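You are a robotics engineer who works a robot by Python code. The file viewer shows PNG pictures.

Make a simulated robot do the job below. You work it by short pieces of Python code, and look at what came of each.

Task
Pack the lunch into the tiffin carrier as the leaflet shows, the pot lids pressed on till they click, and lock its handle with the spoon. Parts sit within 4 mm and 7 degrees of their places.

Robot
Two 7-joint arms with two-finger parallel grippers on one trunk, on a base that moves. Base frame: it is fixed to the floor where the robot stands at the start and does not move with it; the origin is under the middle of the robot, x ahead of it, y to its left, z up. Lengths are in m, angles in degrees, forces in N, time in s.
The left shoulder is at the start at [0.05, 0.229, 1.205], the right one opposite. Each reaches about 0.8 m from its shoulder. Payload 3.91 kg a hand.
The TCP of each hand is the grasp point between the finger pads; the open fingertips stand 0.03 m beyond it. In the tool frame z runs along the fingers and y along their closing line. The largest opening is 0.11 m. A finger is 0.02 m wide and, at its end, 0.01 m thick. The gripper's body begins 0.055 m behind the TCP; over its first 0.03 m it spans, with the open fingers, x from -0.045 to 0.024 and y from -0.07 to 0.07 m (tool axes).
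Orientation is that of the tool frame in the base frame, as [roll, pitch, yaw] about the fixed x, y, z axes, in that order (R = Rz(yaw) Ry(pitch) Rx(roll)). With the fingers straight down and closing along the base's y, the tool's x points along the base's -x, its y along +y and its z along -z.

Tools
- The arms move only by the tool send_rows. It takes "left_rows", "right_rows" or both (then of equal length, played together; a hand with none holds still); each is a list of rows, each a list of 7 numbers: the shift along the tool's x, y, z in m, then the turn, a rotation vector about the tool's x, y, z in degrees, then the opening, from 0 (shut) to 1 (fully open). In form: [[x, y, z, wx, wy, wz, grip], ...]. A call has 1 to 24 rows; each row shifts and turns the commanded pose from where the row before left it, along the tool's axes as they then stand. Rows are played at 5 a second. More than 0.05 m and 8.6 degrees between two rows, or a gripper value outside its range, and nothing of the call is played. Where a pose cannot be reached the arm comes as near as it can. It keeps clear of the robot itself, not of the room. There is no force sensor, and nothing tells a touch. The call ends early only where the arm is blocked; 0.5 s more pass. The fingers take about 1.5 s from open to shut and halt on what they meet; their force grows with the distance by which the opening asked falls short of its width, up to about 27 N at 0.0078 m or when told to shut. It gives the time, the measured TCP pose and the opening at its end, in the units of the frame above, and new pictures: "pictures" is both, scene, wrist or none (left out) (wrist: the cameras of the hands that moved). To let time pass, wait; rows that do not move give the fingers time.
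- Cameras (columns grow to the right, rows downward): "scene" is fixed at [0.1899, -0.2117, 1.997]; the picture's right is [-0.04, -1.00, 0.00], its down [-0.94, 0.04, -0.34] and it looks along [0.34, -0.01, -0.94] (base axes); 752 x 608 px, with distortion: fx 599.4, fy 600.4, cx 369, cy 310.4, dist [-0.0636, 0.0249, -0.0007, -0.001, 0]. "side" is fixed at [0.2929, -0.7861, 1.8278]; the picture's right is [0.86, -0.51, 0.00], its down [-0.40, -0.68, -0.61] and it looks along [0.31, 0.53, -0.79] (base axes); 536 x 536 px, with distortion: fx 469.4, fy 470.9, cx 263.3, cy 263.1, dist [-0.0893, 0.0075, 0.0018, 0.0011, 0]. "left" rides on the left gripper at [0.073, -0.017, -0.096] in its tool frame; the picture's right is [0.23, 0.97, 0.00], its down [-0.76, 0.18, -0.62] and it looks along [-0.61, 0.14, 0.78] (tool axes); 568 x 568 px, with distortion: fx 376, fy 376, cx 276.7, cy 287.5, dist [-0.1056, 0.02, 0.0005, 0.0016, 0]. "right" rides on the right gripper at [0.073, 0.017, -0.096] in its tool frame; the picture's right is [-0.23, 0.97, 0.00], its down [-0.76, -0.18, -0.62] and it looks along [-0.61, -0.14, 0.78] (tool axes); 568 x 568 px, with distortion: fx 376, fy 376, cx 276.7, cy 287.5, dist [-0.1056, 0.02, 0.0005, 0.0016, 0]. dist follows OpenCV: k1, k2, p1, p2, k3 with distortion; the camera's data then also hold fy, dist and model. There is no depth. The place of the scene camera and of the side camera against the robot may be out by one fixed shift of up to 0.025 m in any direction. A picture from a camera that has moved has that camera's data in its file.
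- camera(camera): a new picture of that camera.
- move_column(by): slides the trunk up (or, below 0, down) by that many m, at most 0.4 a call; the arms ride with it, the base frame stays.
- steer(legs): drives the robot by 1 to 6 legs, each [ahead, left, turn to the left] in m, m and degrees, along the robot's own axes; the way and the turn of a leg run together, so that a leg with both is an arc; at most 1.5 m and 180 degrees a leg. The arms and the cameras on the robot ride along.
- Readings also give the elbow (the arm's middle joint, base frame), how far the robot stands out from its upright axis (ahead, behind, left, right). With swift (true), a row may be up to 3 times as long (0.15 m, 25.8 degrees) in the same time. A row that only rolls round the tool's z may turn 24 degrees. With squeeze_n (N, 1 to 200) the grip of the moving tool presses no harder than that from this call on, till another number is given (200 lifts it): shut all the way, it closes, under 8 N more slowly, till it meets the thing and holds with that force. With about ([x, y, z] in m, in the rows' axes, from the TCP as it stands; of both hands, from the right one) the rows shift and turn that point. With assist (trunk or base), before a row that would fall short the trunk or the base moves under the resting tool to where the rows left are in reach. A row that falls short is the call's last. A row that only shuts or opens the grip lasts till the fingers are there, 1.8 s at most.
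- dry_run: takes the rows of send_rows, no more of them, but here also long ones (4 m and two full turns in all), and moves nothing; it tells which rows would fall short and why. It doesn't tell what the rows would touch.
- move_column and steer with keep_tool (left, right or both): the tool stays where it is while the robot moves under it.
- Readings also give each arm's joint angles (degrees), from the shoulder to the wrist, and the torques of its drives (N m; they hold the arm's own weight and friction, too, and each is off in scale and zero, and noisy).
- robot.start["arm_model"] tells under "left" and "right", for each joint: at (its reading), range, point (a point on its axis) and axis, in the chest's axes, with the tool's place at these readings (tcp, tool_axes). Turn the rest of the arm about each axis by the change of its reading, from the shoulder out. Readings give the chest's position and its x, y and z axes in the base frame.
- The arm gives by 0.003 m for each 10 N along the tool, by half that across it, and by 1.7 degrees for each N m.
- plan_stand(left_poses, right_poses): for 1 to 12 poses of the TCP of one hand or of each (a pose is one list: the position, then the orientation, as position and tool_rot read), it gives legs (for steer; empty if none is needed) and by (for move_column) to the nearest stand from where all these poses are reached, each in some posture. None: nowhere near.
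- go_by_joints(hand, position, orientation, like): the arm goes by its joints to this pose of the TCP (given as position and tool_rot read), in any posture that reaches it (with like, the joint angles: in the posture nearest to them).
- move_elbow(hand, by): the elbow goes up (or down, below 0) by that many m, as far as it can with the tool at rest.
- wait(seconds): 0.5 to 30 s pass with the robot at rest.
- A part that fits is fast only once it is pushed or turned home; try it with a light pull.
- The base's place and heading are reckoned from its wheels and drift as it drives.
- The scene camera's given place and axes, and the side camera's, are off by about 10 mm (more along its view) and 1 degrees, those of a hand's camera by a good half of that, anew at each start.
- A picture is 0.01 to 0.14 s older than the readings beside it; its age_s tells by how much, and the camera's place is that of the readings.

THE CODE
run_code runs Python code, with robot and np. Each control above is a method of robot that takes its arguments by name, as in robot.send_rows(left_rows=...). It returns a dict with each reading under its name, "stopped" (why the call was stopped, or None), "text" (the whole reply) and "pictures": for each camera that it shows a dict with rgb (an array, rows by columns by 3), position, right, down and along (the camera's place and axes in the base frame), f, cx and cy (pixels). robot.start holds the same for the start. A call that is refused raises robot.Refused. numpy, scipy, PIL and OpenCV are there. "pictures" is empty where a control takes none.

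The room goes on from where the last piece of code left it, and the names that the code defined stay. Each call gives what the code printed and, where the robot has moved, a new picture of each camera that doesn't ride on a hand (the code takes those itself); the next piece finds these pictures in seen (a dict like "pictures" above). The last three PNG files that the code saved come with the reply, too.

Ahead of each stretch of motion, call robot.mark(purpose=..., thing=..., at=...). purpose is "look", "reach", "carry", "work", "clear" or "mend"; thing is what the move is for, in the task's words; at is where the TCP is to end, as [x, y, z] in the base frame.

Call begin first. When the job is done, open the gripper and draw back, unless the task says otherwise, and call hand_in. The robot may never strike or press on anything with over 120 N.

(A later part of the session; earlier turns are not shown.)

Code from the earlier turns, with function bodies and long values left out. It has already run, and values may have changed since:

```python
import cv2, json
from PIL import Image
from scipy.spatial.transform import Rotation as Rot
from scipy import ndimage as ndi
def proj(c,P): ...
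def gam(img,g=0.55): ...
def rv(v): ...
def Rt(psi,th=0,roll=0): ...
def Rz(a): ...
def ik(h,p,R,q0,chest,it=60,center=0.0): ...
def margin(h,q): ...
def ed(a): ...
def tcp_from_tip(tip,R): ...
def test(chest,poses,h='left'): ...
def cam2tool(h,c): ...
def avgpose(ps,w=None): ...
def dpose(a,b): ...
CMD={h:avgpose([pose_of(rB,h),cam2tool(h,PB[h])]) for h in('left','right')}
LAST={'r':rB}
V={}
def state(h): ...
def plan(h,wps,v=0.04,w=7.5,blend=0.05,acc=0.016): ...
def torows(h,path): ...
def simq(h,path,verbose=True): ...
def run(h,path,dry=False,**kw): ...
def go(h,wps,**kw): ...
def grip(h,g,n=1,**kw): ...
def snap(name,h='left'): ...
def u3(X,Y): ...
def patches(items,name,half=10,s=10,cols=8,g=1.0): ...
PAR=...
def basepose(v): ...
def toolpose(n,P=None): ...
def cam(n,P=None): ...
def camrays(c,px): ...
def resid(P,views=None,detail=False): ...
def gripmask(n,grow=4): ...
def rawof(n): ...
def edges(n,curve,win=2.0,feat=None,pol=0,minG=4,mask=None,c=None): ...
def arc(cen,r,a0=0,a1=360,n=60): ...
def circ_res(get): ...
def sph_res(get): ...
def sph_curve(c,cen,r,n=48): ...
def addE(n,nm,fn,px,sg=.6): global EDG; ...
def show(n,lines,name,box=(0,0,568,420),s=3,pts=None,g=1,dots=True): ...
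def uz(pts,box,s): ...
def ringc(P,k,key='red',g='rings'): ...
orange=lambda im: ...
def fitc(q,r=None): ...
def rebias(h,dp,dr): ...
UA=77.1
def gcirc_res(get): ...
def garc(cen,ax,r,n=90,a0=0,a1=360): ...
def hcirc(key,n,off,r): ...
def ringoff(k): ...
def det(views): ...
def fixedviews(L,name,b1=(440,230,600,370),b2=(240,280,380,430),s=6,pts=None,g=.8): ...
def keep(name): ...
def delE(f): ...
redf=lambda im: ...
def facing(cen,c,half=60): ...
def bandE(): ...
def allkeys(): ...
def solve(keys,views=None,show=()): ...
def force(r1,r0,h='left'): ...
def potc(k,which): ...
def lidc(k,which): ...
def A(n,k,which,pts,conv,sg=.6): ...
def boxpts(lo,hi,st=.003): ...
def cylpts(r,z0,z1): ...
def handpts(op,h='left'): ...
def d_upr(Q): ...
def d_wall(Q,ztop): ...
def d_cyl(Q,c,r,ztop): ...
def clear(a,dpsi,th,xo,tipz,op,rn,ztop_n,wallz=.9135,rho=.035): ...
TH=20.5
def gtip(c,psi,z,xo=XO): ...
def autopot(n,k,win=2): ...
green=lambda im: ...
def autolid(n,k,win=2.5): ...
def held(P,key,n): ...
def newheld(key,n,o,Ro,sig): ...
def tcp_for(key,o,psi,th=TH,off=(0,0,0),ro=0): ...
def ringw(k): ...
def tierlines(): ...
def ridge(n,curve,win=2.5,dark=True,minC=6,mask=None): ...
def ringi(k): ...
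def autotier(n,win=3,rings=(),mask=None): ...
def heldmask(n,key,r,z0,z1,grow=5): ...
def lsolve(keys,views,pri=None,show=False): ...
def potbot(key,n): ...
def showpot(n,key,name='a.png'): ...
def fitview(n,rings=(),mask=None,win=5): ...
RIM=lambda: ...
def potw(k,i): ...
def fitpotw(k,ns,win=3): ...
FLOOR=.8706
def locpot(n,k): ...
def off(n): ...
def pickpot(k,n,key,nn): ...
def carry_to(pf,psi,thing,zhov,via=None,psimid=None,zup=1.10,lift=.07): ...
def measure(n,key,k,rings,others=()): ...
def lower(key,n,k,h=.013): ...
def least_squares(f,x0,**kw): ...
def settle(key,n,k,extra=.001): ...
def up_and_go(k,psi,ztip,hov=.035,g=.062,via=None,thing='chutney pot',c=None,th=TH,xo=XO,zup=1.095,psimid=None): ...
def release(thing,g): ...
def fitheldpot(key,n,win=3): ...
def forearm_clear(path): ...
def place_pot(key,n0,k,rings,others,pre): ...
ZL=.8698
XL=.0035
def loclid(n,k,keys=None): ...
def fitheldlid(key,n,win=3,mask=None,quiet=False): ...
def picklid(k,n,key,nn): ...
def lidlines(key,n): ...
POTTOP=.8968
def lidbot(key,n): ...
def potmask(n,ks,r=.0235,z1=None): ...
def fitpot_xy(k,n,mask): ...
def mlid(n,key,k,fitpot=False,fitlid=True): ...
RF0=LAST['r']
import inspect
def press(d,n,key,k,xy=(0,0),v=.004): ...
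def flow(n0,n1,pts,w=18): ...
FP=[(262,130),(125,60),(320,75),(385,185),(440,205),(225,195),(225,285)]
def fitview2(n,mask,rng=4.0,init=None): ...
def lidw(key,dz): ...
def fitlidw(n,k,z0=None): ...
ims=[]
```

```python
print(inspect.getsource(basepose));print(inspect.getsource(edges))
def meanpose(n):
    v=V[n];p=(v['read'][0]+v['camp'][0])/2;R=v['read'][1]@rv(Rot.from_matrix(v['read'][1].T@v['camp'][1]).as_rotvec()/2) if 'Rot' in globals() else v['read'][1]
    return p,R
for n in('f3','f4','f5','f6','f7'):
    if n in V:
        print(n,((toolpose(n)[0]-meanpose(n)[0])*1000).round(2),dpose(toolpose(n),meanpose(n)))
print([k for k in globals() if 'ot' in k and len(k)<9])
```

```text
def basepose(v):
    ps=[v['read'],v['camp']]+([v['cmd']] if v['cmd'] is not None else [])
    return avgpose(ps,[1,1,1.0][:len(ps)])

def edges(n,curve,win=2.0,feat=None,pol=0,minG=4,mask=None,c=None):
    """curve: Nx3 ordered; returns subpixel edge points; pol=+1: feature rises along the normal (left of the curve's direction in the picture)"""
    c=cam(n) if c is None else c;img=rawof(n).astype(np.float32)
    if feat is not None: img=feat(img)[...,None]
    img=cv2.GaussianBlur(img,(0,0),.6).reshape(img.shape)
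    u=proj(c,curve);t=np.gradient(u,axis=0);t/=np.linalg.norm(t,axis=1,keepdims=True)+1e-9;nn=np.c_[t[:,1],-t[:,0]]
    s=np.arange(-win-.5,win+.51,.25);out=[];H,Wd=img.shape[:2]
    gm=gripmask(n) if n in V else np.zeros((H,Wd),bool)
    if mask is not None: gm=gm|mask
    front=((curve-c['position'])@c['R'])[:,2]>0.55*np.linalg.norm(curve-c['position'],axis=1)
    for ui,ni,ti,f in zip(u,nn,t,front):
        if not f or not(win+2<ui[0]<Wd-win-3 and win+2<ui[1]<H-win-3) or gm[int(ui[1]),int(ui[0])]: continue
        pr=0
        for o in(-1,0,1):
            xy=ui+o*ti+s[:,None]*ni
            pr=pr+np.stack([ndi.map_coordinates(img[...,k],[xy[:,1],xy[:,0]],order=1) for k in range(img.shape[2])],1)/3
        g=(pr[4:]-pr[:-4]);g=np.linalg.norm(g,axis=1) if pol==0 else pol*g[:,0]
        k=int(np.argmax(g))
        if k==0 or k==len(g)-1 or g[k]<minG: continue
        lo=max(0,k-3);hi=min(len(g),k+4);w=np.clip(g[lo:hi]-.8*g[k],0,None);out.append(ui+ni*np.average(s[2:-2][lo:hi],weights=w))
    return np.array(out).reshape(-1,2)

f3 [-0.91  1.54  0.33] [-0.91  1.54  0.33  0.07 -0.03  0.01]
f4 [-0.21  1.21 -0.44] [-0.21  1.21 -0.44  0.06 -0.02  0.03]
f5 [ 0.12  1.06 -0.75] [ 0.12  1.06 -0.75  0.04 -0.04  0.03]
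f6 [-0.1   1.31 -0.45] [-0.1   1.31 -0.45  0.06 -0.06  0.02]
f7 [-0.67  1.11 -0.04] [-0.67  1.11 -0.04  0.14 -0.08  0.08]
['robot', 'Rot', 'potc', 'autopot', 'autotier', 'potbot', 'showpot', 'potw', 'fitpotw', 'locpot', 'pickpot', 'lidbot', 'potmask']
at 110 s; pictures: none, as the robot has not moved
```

```python
def loaded(n):
    v=V[n];p,R=avgpose([v['read'],v['camp']],[1,1]);v['base']=(p+[-.0002,.0011,-.0004],R)
def lidview(n,k,key):
    loaded(n);PAR['v_'+n]=np.zeros(6)
    for nm in('ht','hb','lwt','lwb'):
        try: delE(n,nm)
        except Exception: pass
    fitview2(n,heldmask(n,key,.0228,0,-.0097)|potmask(n,(45,135,-45,-135)),rng=2.)
    kk='lw_'+n;PAR[kk]=np.r_[PAR['pw_%d'%k][:2],POTTOP-.0057];c=cam(n)
    for w in(5,2.5,1.5):
        cen=PAR[kk]+[0,0,PAR['lid'][1]];a=facing(cen,c,0)[0]
        addE(n,'lwt',circ_res(lidw(kk,PAR['lid'][1])),edges(n,arc(cen,PAR['lid'][0],a+100,a+260,30),w,green))
        addE(n,'lwb',circ_res(lidw(kk,0)),edges(n,arc(PAR[kk],PAR['lid'][0],a-55,a+55,24),w,green,minG=1.5))
        lsolve([kk],[n])
    print(n,'pot top - lid bottom',((np.r_[PAR['pw_%d'%k][:2],POTTOP]-PAR[kk])*1000).round(2));det([n])
    return [arc(*lidw(kk,0)(PAR)),arc(*lidw(kk,PAR['lid'][1])(PAR)),arc(*ringi(k)(PAR))]
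ims=[]
for n in('f5','f6','f7','f8'):
    L=lidview(n,135,'h_l1')
    ims.append(show(n,tierlines()[:2]+L,None,(150,80,400,330),4,g=.7))
Image.fromarray(np.vstack([np.hstack(ims[:2]),np.hstack(ims[2:])])).save('a.png')
```

```text
view f5 [ 0.37  0.02 -0.34] [-0.  0.  0.]
f5 pot top - lid bottom [-1.37 -0.96  3.99]
f5 ht 17 mean -0.01 rms 0.29
f5 red_o 51 mean -0.06 rms 0.17
f5 red_i 54 mean 0.07 rms 0.16
f5 lwt 19 mean -0.0 rms 0.31
f5 lwb 18 mean -0.02 rms 0.31
view f6 [ 0.18  0.29 -0.02] [ 0.01 -0.    0.  ]
f6 pot top - lid bottom [-1.07 -0.88  5.37]
f6 red_o 51 mean -0.07 rms 0.18
f6 red_i 51 mean 0.06 rms 0.16
f6 lwt 18 mean 0.02 rms 0.28
f6 lwb 12 mean 0.0 rms 0.39
view f7 [-0.35  0.21  0.4 ] [0.   0.01 0.01]
f7 pot top - lid bottom [-1.14 -0.83  5.43]
f7 red_o 52 mean -0.1 rms 0.19
f7 red_i 53 mean 0.08 rms 0.17
f7 lwt 19 mean 0.0 rms 0.2
f7 lwb 12 mean 0.0 rms 0.51
view f8 [1.15 0.42 0.88] [0.1  0.08 0.09]
f8 pot top - lid bottom [-1.88 -0.63  5.48]
f8 red_o 52 mean -0.21 rms 0.52
f8 red_i 50 mean -0.16 rms 0.48
f8 lwt 22 mean -0.0 rms 0.35
f8 lwb 11 mean -0.05 rms 0.53
at 110 s; pictures: a.png
```

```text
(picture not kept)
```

```python
robot.mark(purpose='work',thing='pot lid',at=list(map(float,CMD['left'][0]+[0.0006,-.001,.0185])))
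go('left',[dict(d=[.0006,-.001,.0185],v=.008)]);print('F',force(LAST['r'],RF0));snap('f9')
L=lidview('f9',135,'h_l1')
ims=[show(n,[],None,(150,80,400,330),4,g=.6,dots=False) for n in('f6','f9')]
Image.fromarray(np.hstack(ims)).save('a.png')
```

```text
t=110.6 read-cmd [ 1.86 -1.27  2.23 -0.13  0.03  0.04] open 0.0441 q [75.8, 13.9, -84.5, 65.1, -85.4, 75.3, 119.4] chestz 1.2056 ["left joints allow a turn about the tool's z of: [290.0, -50.0]"]
F [-0.2 -0.1 -1. ]
f9 cam-cmd [ 1.94 -0.68  1.02 -0.11 -0.07 -0.01]
view f9 [-0.89 -0.4   0.43] [0.   0.01 0.  ]
f9 pot top - lid bottom [-2.42 -0.99 -0.93]
f9 red_o 52 mean -0.05 rms 0.17
f9 red_i 50 mean 0.05 rms 0.17
f9 lwb 10 mean -0.01 rms 0.3
at 111 s; pictures: scene, side, a.png
```

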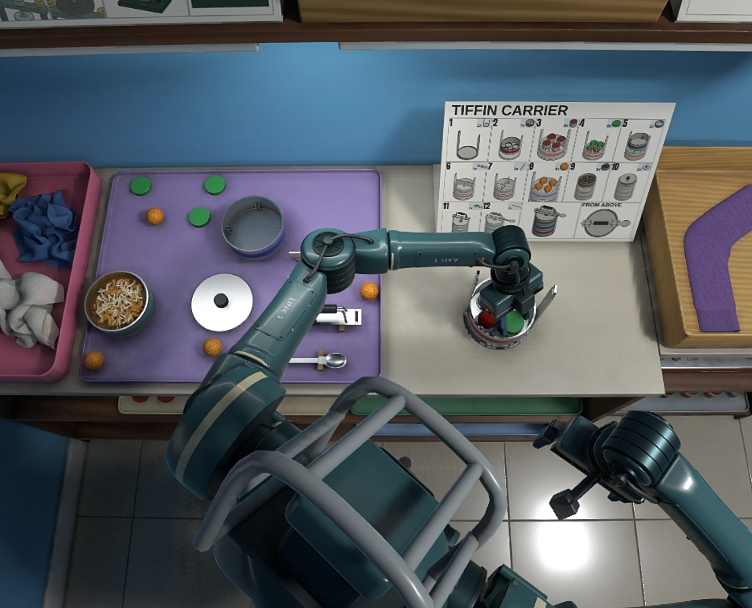

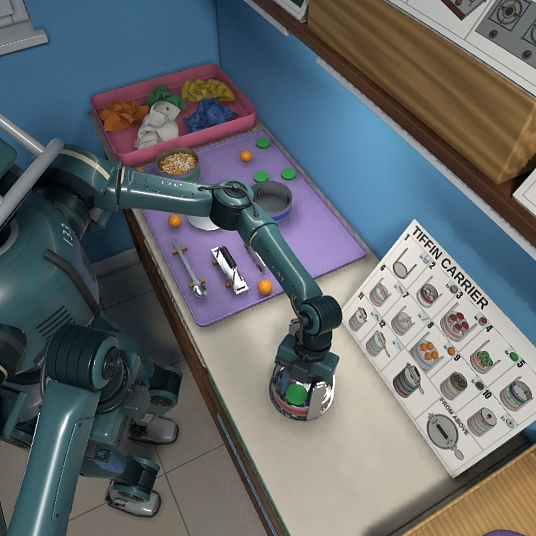

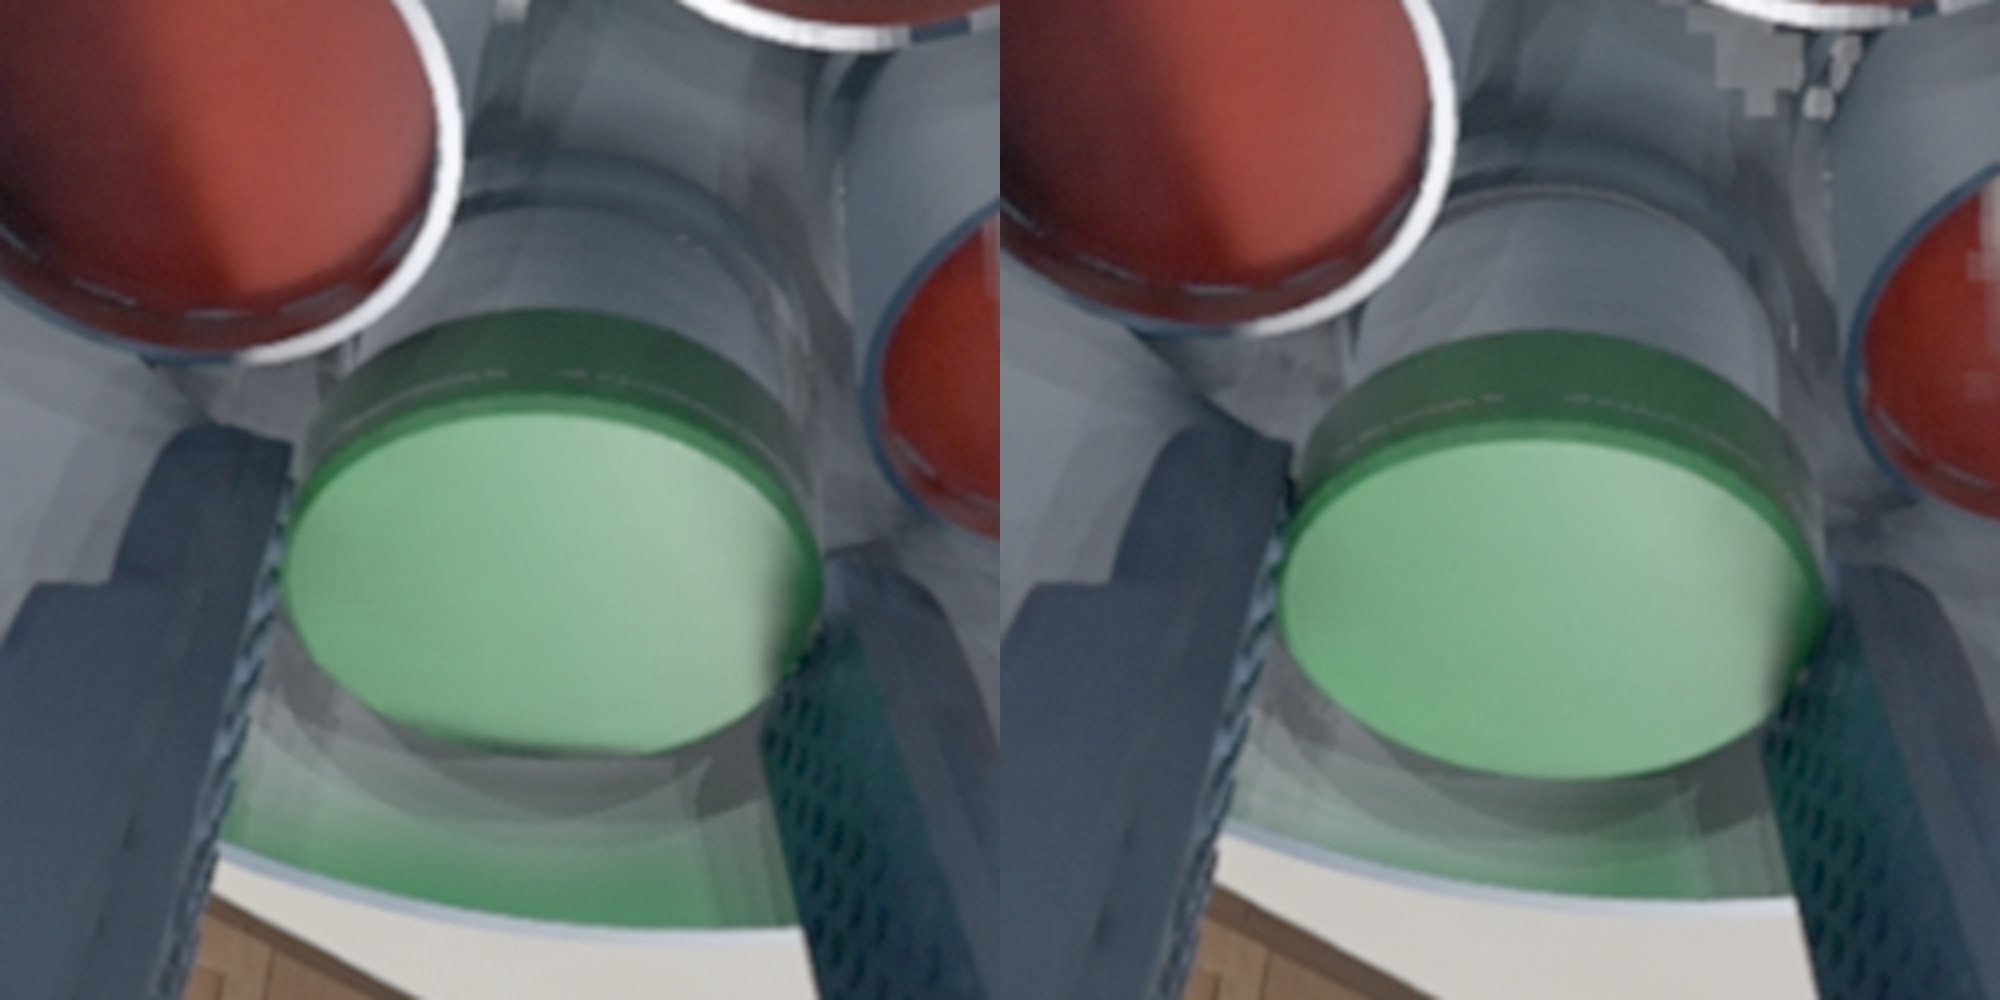

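```python
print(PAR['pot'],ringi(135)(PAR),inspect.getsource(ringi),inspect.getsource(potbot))
n='f9';fitheldlid('h_l1',n,6);b=lidbot('h_l1',n);print(((np.r_[PAR['pw_135'][:2],POTTOP]-b)*1000).round(2))
foot=b+[0,0,.0054-(POTTOP-FLOOR)]
A=show(n,[arc(foot,.0195),arc(*ringi(135)(PAR)),arc(b,.0223)],None,(190,95,370,225),10,g=.6,dots=False)
B=show(n,[],None,(190,95,370,225),10,g=.6,dots=False)
lo=np.percentile(B[100:600,500:1400],[1,99]);B=np.clip((B.astype(float)-lo[0])/(lo[1]-lo[0])*255,0,255).astype(np.uint8)
Image.fromarray(np.vstack([A[:900],B[:900]])).save('a.png')
```

```text
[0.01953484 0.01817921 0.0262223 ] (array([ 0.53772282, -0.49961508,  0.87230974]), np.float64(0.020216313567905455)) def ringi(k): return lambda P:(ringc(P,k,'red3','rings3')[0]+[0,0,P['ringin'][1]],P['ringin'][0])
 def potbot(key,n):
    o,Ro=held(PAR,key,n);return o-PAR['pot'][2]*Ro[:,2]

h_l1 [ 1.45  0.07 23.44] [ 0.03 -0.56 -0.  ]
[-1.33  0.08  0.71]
at 111 s; pictures: a.png
```

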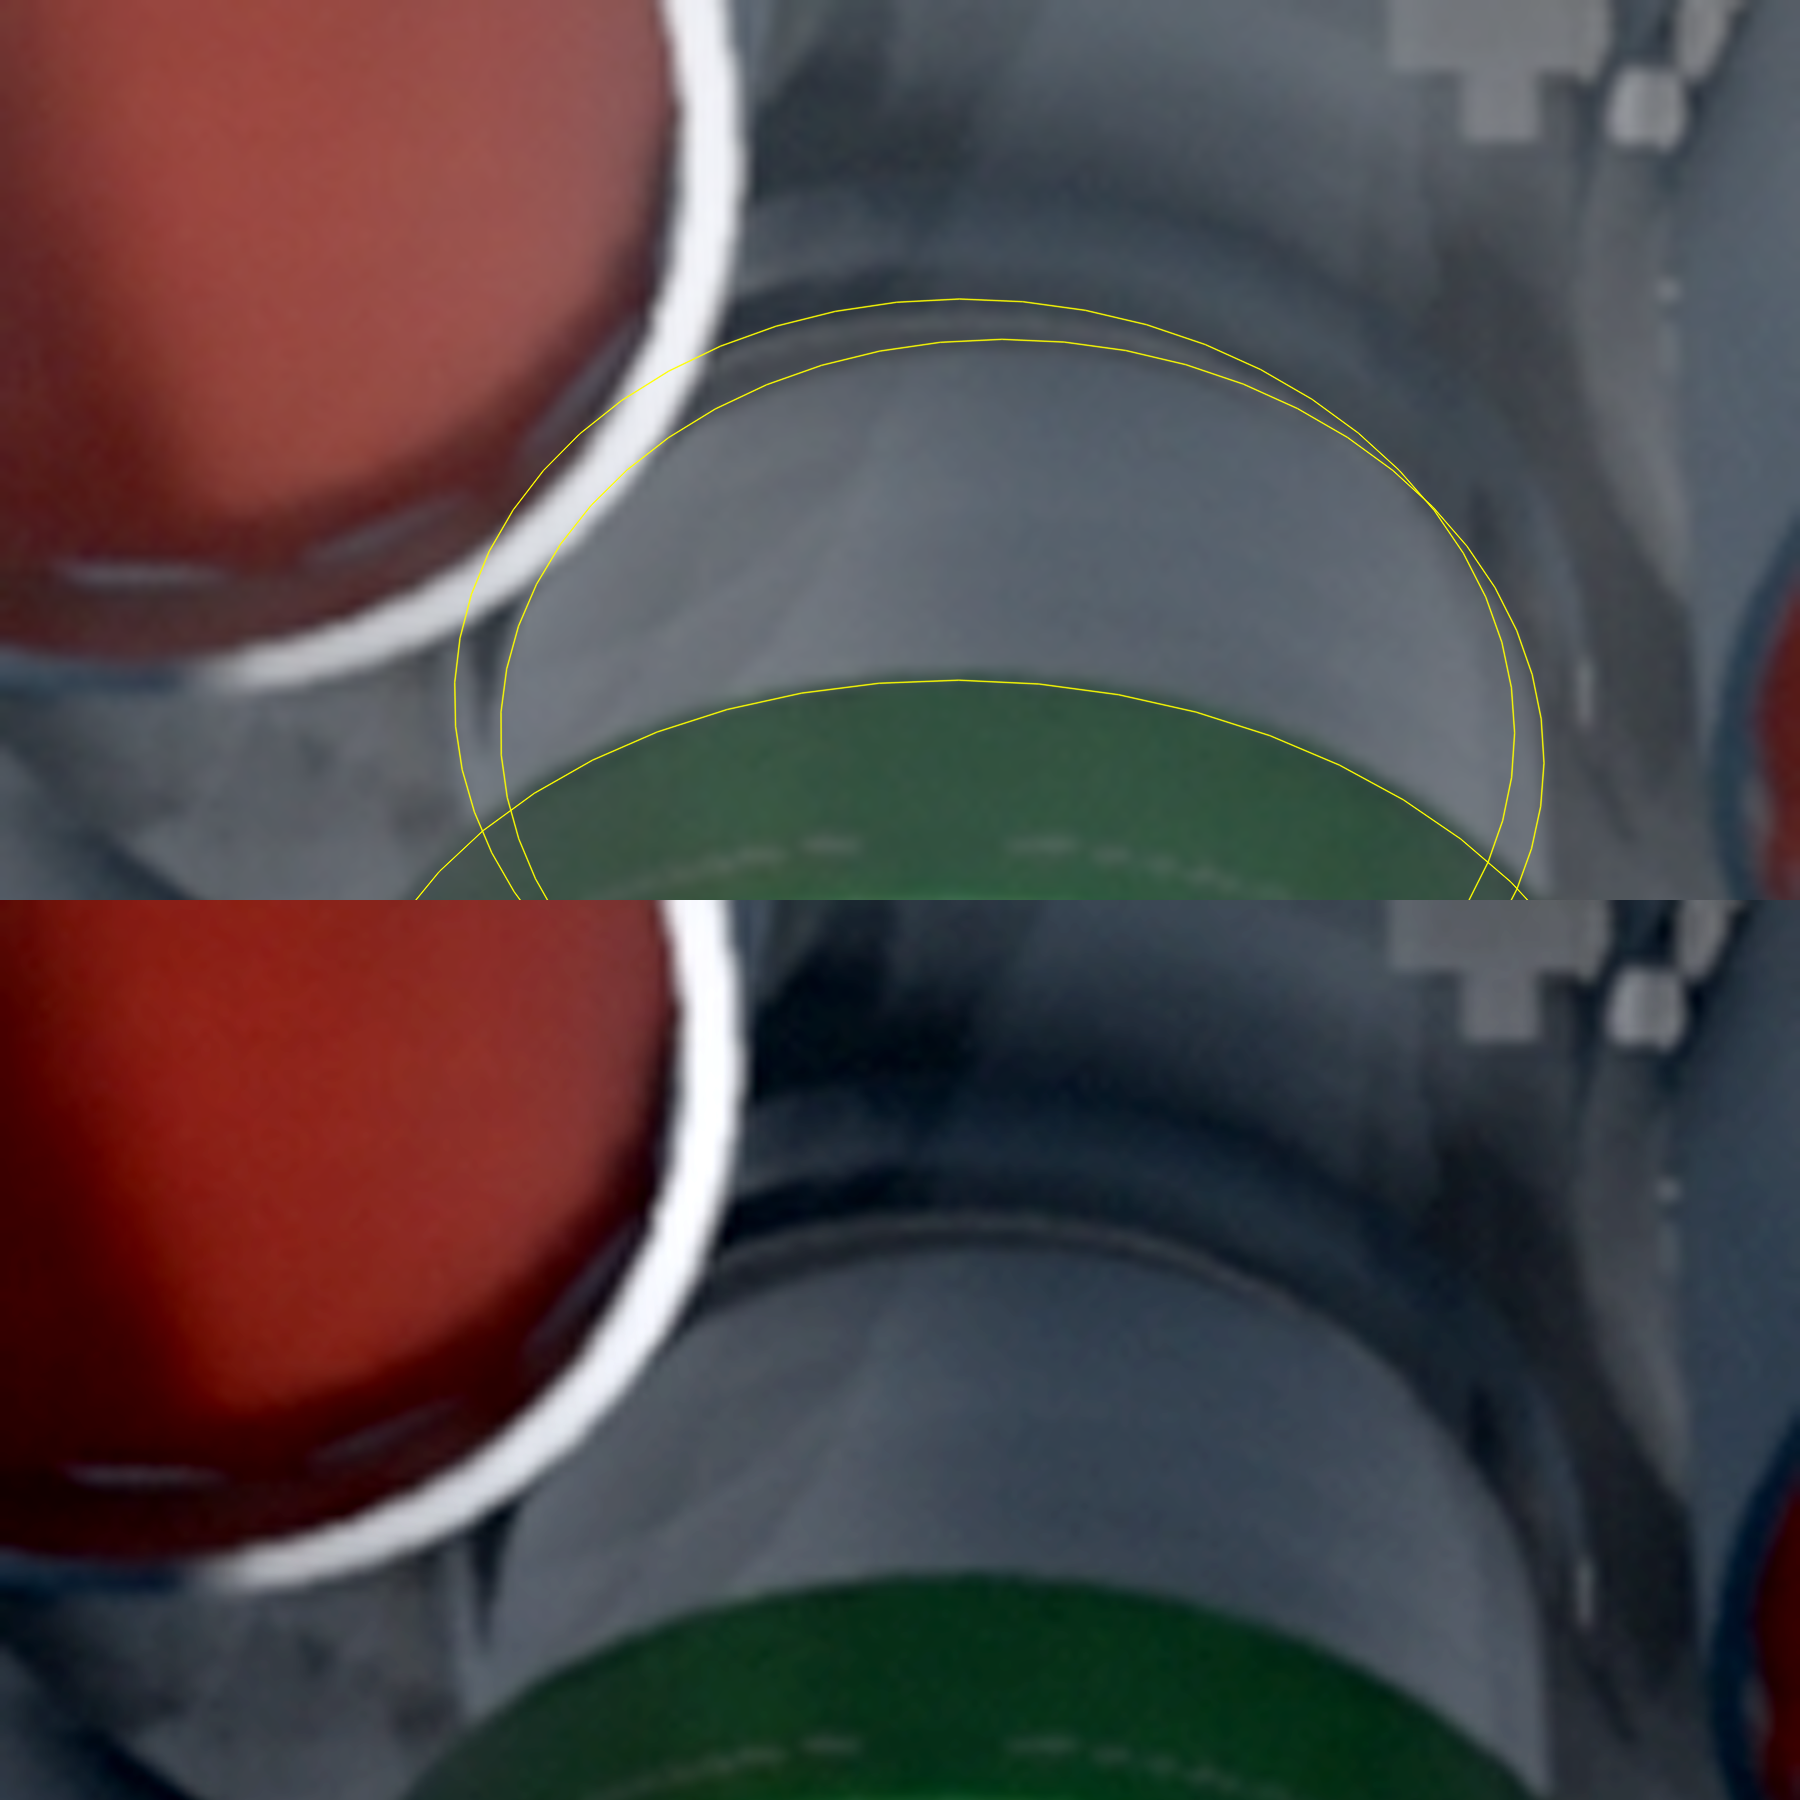

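```python
robot.mark(purpose='carry',thing='chutney pot with its lid',at=list(map(float,CMD['left'][0]+[-.0009,0,-.007])))
go('left',[dict(d=[-.0009,0,-.007],v=.004)]);print('F',force(LAST['r'],RF0));snap('f10')
L=lidview('f10',135,'h_l1')
ims=[show(n,[],None,(150,80,400,330),4,g=.6,dots=False) for n in('f6','f10')]
Image.fromarray(np.hstack(ims)).save('a.png')
```

```text
t=111.3 read-cmd [ 1.46 -1.97  2.23 -0.11  0.17 -0.1 ] open 0.0441 q [75.3, 13.5, -84.7, 64.5, -85.6, 74.9, 119.0] chestz 1.2058 ["left joints allow a turn about the tool's z of: [290.0, -50.0]"]
F [0.1 0.6 2.4]
f10 cam-cmd [ 0.32 -2.09  3.98 -0.01  0.15 -0.08]
view f10 [-0.09  0.02  0.66] [-0.  0.  0.]
f10 pot top - lid bottom [-0.39  0.35  5.63]
f10 red_o 51 mean -0.07 rms 0.18
f10 red_i 53 mean 0.06 rms 0.2
f10 lwt 17 mean -0.0 rms 0.29
f10 lwb 15 mean -0.02 rms 0.32
at 111 s; pictures: scene, side, a.png
```

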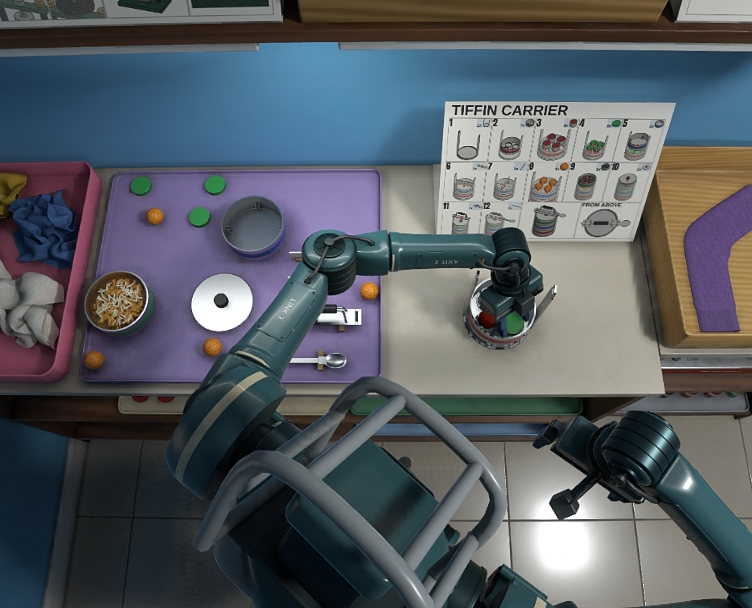

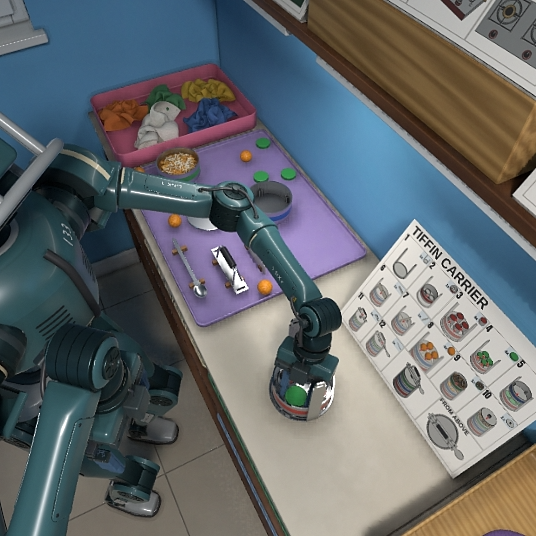

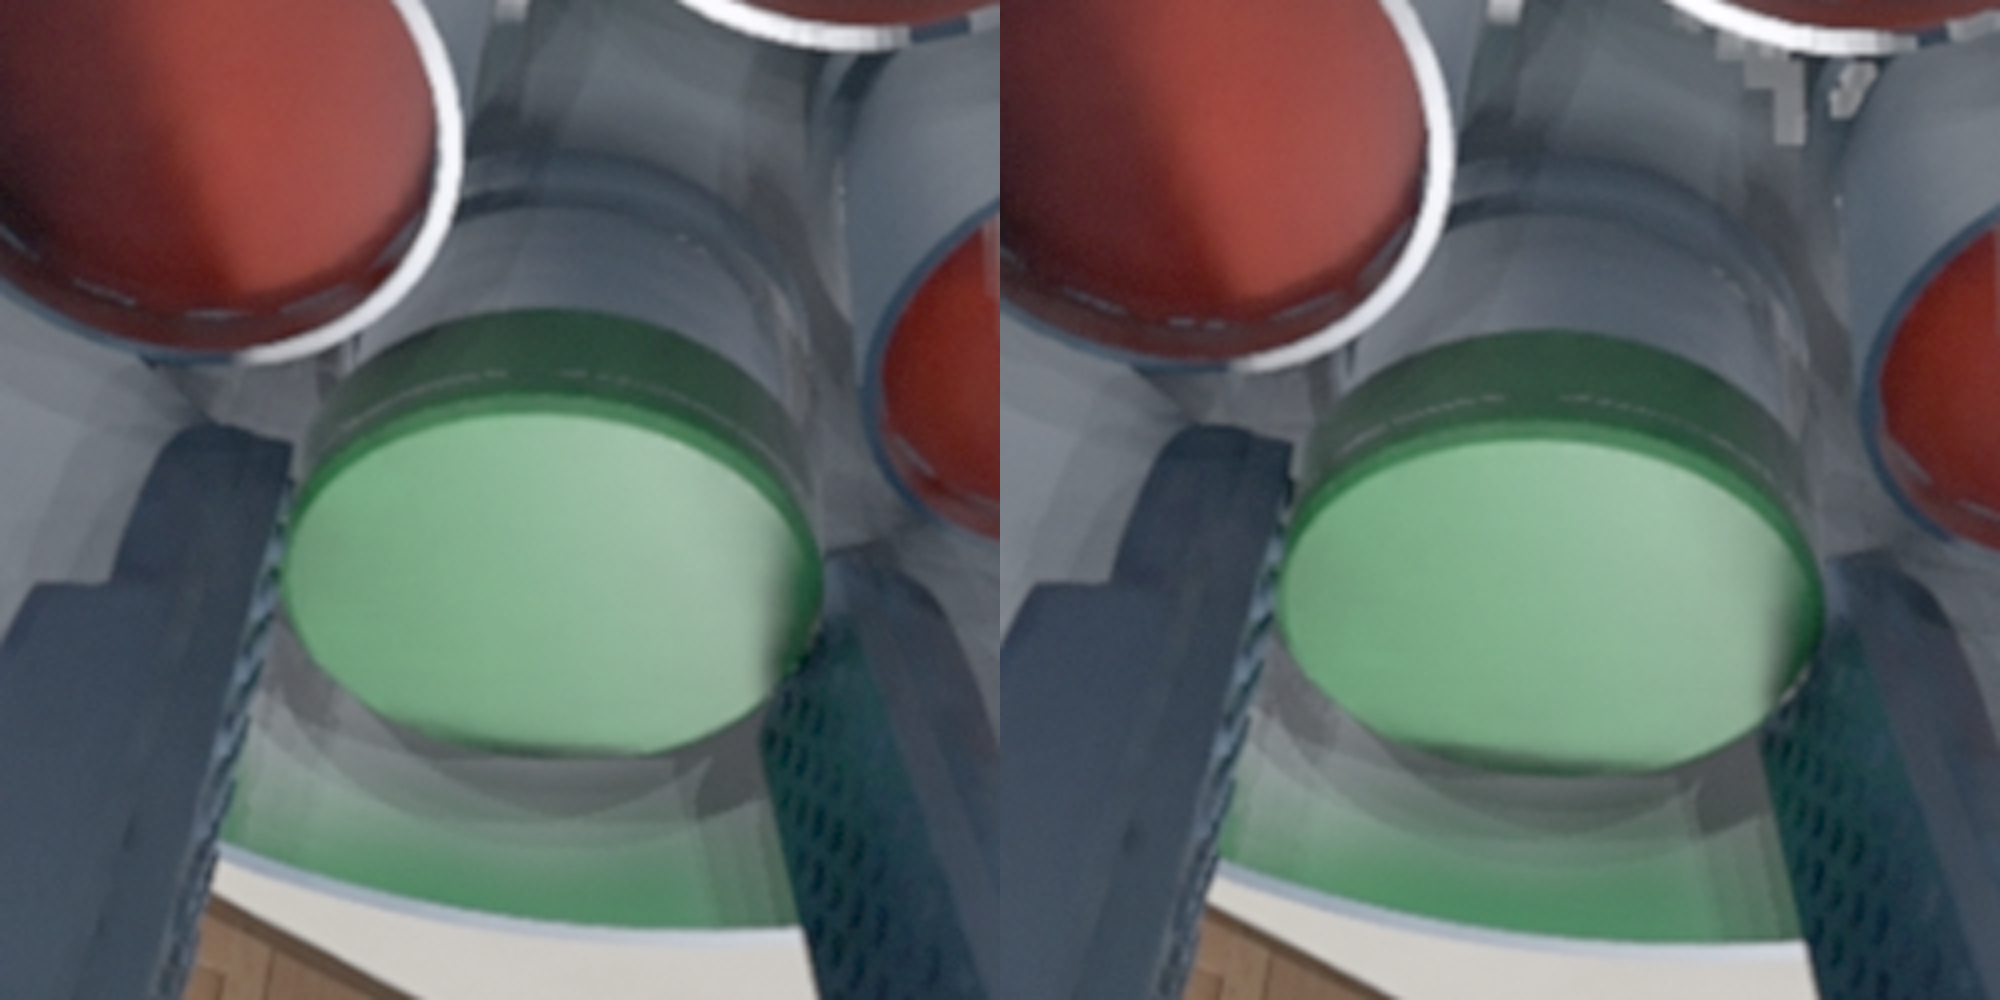

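```python
print(UA)
FC=np.array([.5673,-.4811,0.])
def tofr(Q): return (np.atleast_2d(Q)-FC)@Rz(UA)
def clr(p,psi,th=TH,op=.0445,ro=0,wallz=.9151,h='left'):
    R=Rt(psi,th,ro);fg,b,cm=[tofr(q@R.T+p) for q in handpts(op,h)]
    return np.round(1000*np.array([d_upr(fg),d_upr(b),d_upr(cm),d_wall(fg,wallz)]),1)
p0=toolpose('f10')[0];print(clr(p0,393),clr(p0,393,op=.049))
for o in(0,.002,.004,.006): print(o,clr(p0-o*ed(393)+[0,0,.009],393,op=.014),clr(p0-o*ed(393)+[0,0,.013],393,op=.049))
print(Rz(UA))
```

```text
77.1
[ 9.6  8.5 12.2  3.8] [ 8.1  8.5 12.2  2.5]
0 [21.6  8.5 12.2 10.9] [ 8.1  8.5 12.2  2.5]
0.002 [20.8  6.8 10.3  9. ] [ 6.6  6.8 10.3  0.9]
0.004 [20.2  4.8  8.5  7.1] [ 5.2  4.8  8.5 -0.7]
0.006 [19.7  2.8  6.8  5.2] [ 3.8  2.8  6.8 -1.7]
[[ 0.22325012 -0.97476119  0.        ]
 [ 0.97476119  0.22325012  0.        ]
 [ 0.          0.          1.        ]]
at 111 s; pictures: none, as the robot has not moved
```

```python
p0=CMD['left'][0].copy();pe=p0-.002*ed(393)+[0,0,.009-.018]
robot.mark(purpose='work',thing='pot lid',at=list(map(float,pe)))
grip('left',.049)
path=np.array([np.r_[p0+[0,0,z]-o*ed(393),393,TH,0,g] for z,o,g in[(.005,0,.049),(.012,0,.049),(.016,0,.036),(.017,.001,.02),(.016,.002,.014),(.012,.002,.014),(.007,.002,.014),(.001,.002,.014),(-.005,.002,.014),(-.009,.002,.014)]])
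run('left',path);print('F',force(LAST['r'],RF0));snap('f11')
L=lidview('f11',135,'h_l1')
ims=[show(n,L if n=='f11' else [],None,(150,80,400,330),4,g=.6,dots=n=='f11') for n in('f10','f11')]
Image.fromarray(np.hstack(ims)).save('a.png')
```

```text
t=112.1 read-cmd [ 0.86 -1.27  3.13 -0.19  0.12  0.24] open 0.0493 q [75.2, 13.7, -84.7, 64.7, -85.8, 74.6, 119.3] chestz 1.2058 ["left joints allow a turn about the tool's z of: [290.0, -50.0]"]
t=114.3 read-cmd [-0.46 -1.48 22.03 -0.45  0.18  0.21] open 0.0142 q [75.8, 13.5, -84.3, 64.8, -85.4, 75.1, 119.6] chestz 1.2052 ["left joints allow a turn about the tool's z of: [290.0, -50.0]"]
F [-0.9 10.4 33.8]
f11 cam-cmd [-0.75 -1.75 20.8  -0.46  0.12  0.19]
view f11 [0.86 0.28 0.67] [-0.   -0.01 -0.  ]
f11 pot top - lid bottom [ 2.6   3.44 12.31]
f11 red_o 48 mean -0.1 rms 0.17
f11 red_i 45 mean 0.09 rms 0.21
f11 lwb 17 mean 0.0 rms 0.41
at 114 s; pictures: scene, side, a.png
```

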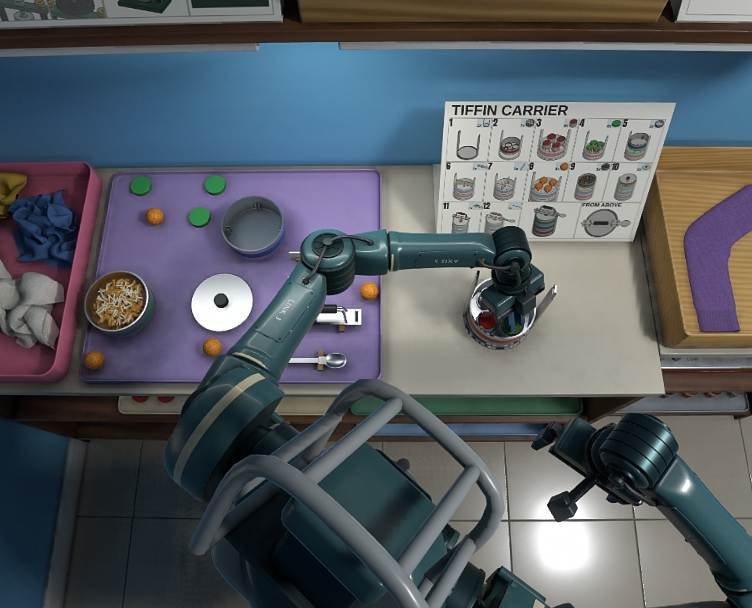

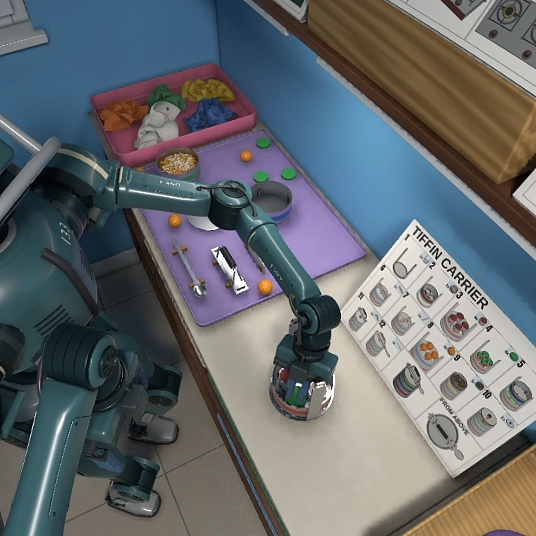

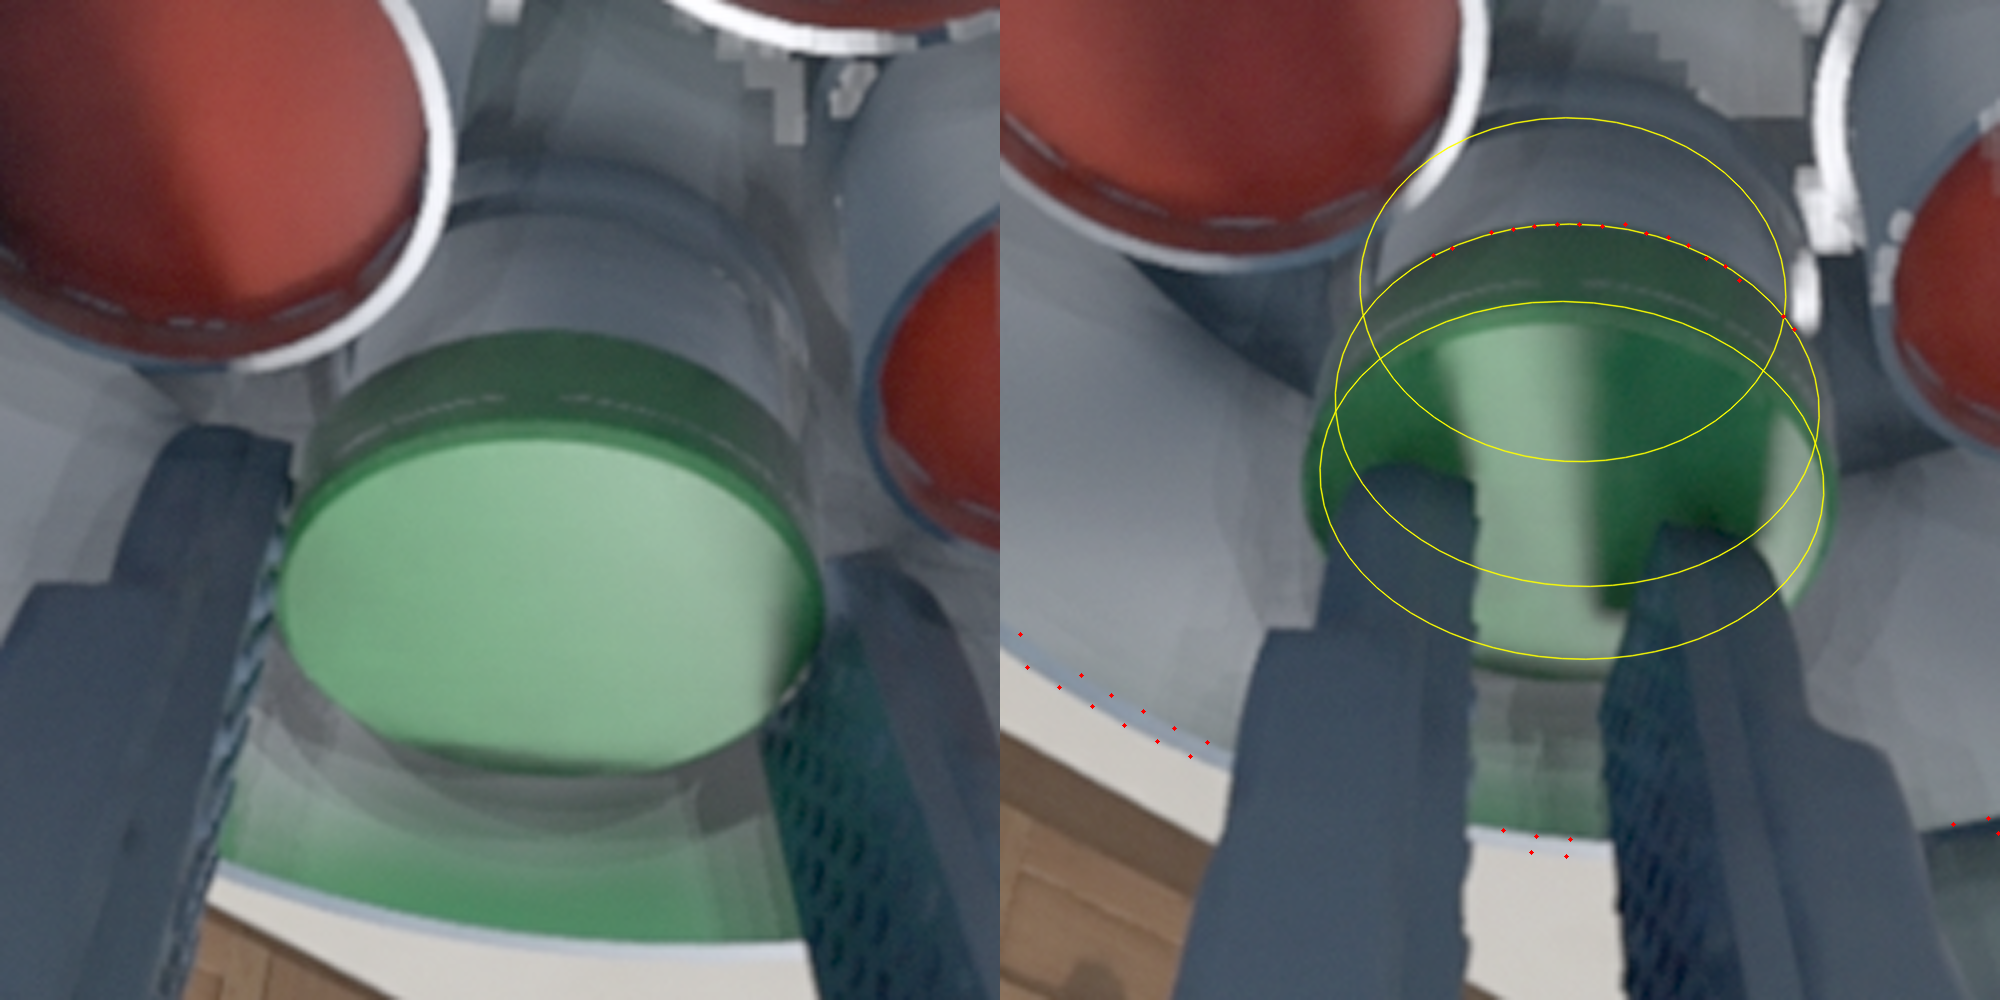

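```python
n='f11';kk='lw_f11';x0=PAR['lw_f10'].copy();PAR[kk]=x0.copy();c=cam(n)
for w in(3,2,1.5):
    cen=PAR[kk]+[0,0,PAR['lid'][1]];a=facing(cen,c,0)[0]
    t=np.vstack([edges(n,arc(cen,PAR['lid'][0],a+s0,a+s1,14),w,green,minG=2) for s0,s1 in((75,125),(-125,-75))])
    addE(n,'lwt',circ_res(lidw(kk,PAR['lid'][1])),t)
    addE(n,'lwb',circ_res(lidw(kk,0)),edges(n,arc(PAR[kk],PAR['lid'][0],a-45,a+45,24),w,green,minG=1.5))
    lsolve([kk],[n],pri=lambda P:(P[kk]-x0)[:2]/.0002)
print(((PAR[kk]-x0)*1000).round(2));det([n])
L=[arc(*lidw(kk,0)(PAR)),arc(*lidw(kk,PAR['lid'][1])(PAR)),arc(*ringi(135)(PAR))]
show(n,L,'a.png',(200,80,380,280),7,g=.6);
```

```text
[ 0.25  0.22 -0.13]
f11 red_o 48 mean -0.1 rms 0.17
f11 red_i 45 mean 0.09 rms 0.21
f11 lwt 18 mean 0.25 rms 0.36
f11 lwb 16 mean 0.05 rms 0.37
at 114 s; pictures: a.png
```

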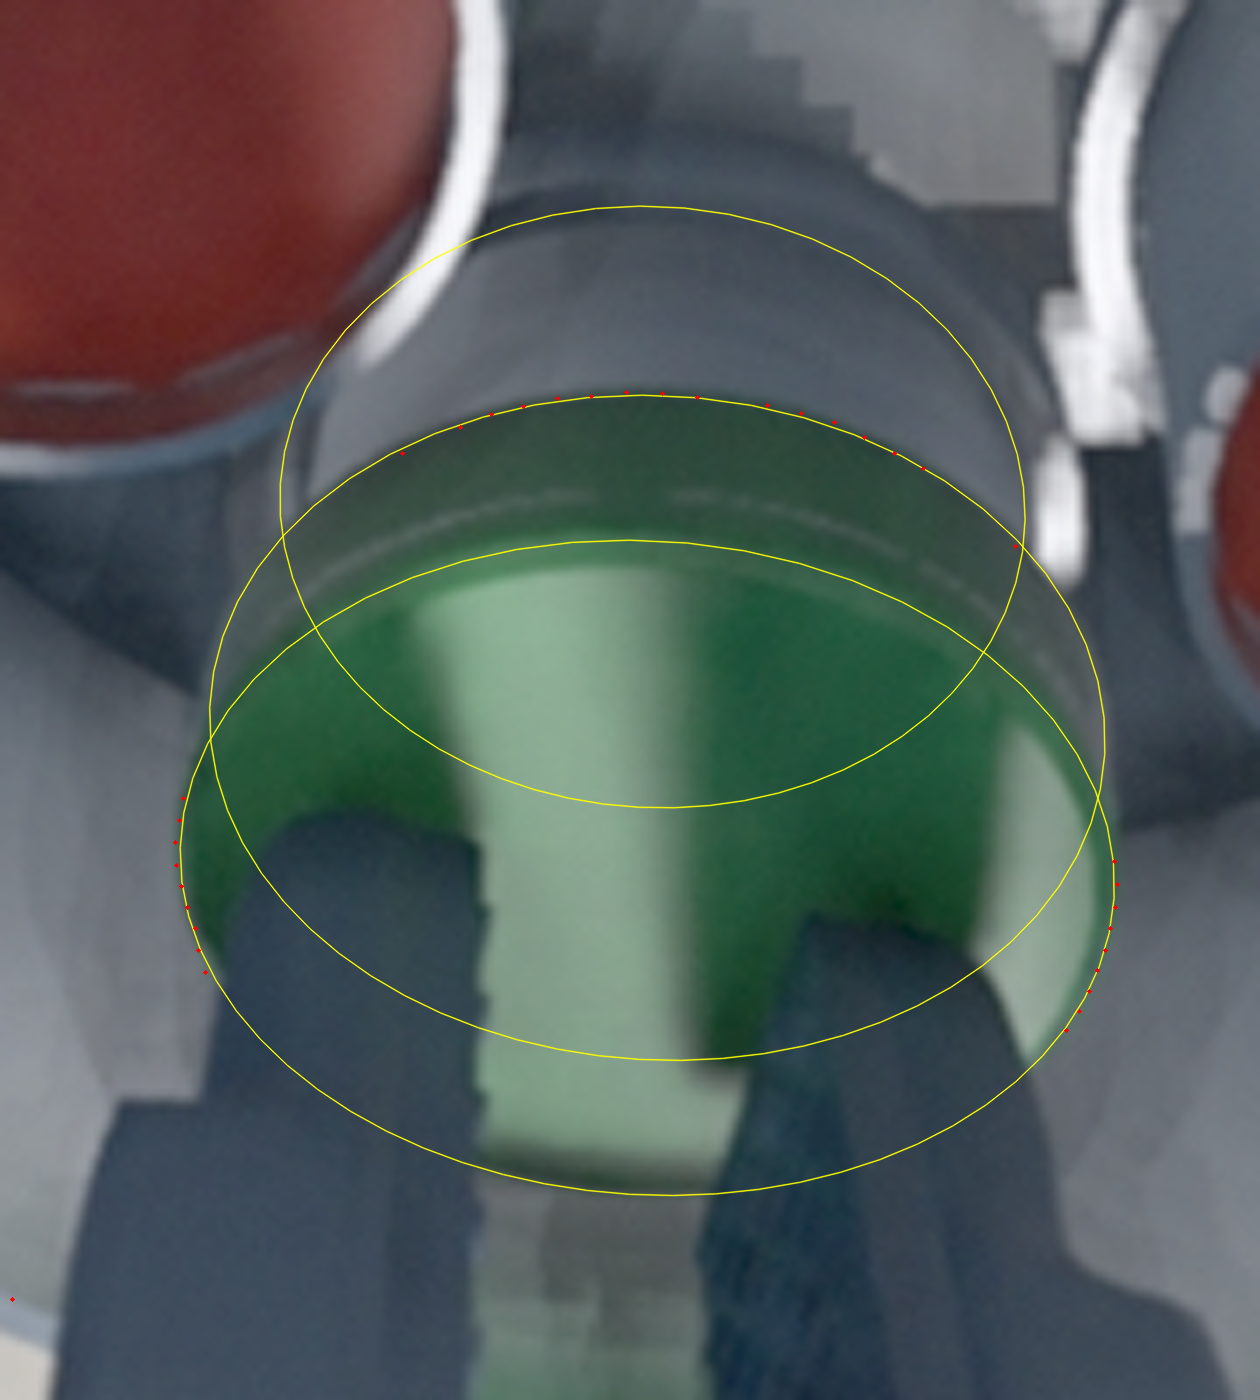

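```python
print({k:PAR['q_'+k].round(4) for k in('G1','G2','G3')})
up_and_go('G3',270,ZL,hov=.03,g=.064,thing='pot lid',xo=XL,zup=1.10)
snap('g0');loclid('g0','G3')
show('g0',[arc(*lidc('G3','t')(PAR)),arc(*lidc('G3','b')(PAR))],'a.png',(0,0,568,568),2);
```

```text
{'G1': array([0.8993, 0.2735]), 'G2': array([0.8927, 0.1061]), 'G3': array([0.8148, 0.136 ])}
rows 23 err 0.0 minmargin [65. 37. 31. 57. 61.  5. 46.] end [  96.   81. -116.   71. -101.   81.  -58.]
t=119.4 read-cmd [-3.4  -1.38 -0.8   0.2   0.    0.1 ] open 0.0644 q [85.6, 81.7, -104.1, 72.4, -103.1, 82.8, -57.5] chestz 1.2053 ["left joints allow a turn about the tool's z of: [110.0, -230.0]"]
g0 cam-cmd [-2.78 -1.85  0.06  0.07 -0.04  0.18]
G3 [0.8158 0.1361] moved [1.  0.1]
g0 G3t 24 mean -0.55 rms 0.56
g0 G3b 18 mean -0.35 rms 0.39
at 119 s; pictures: scene, side, a.png
```

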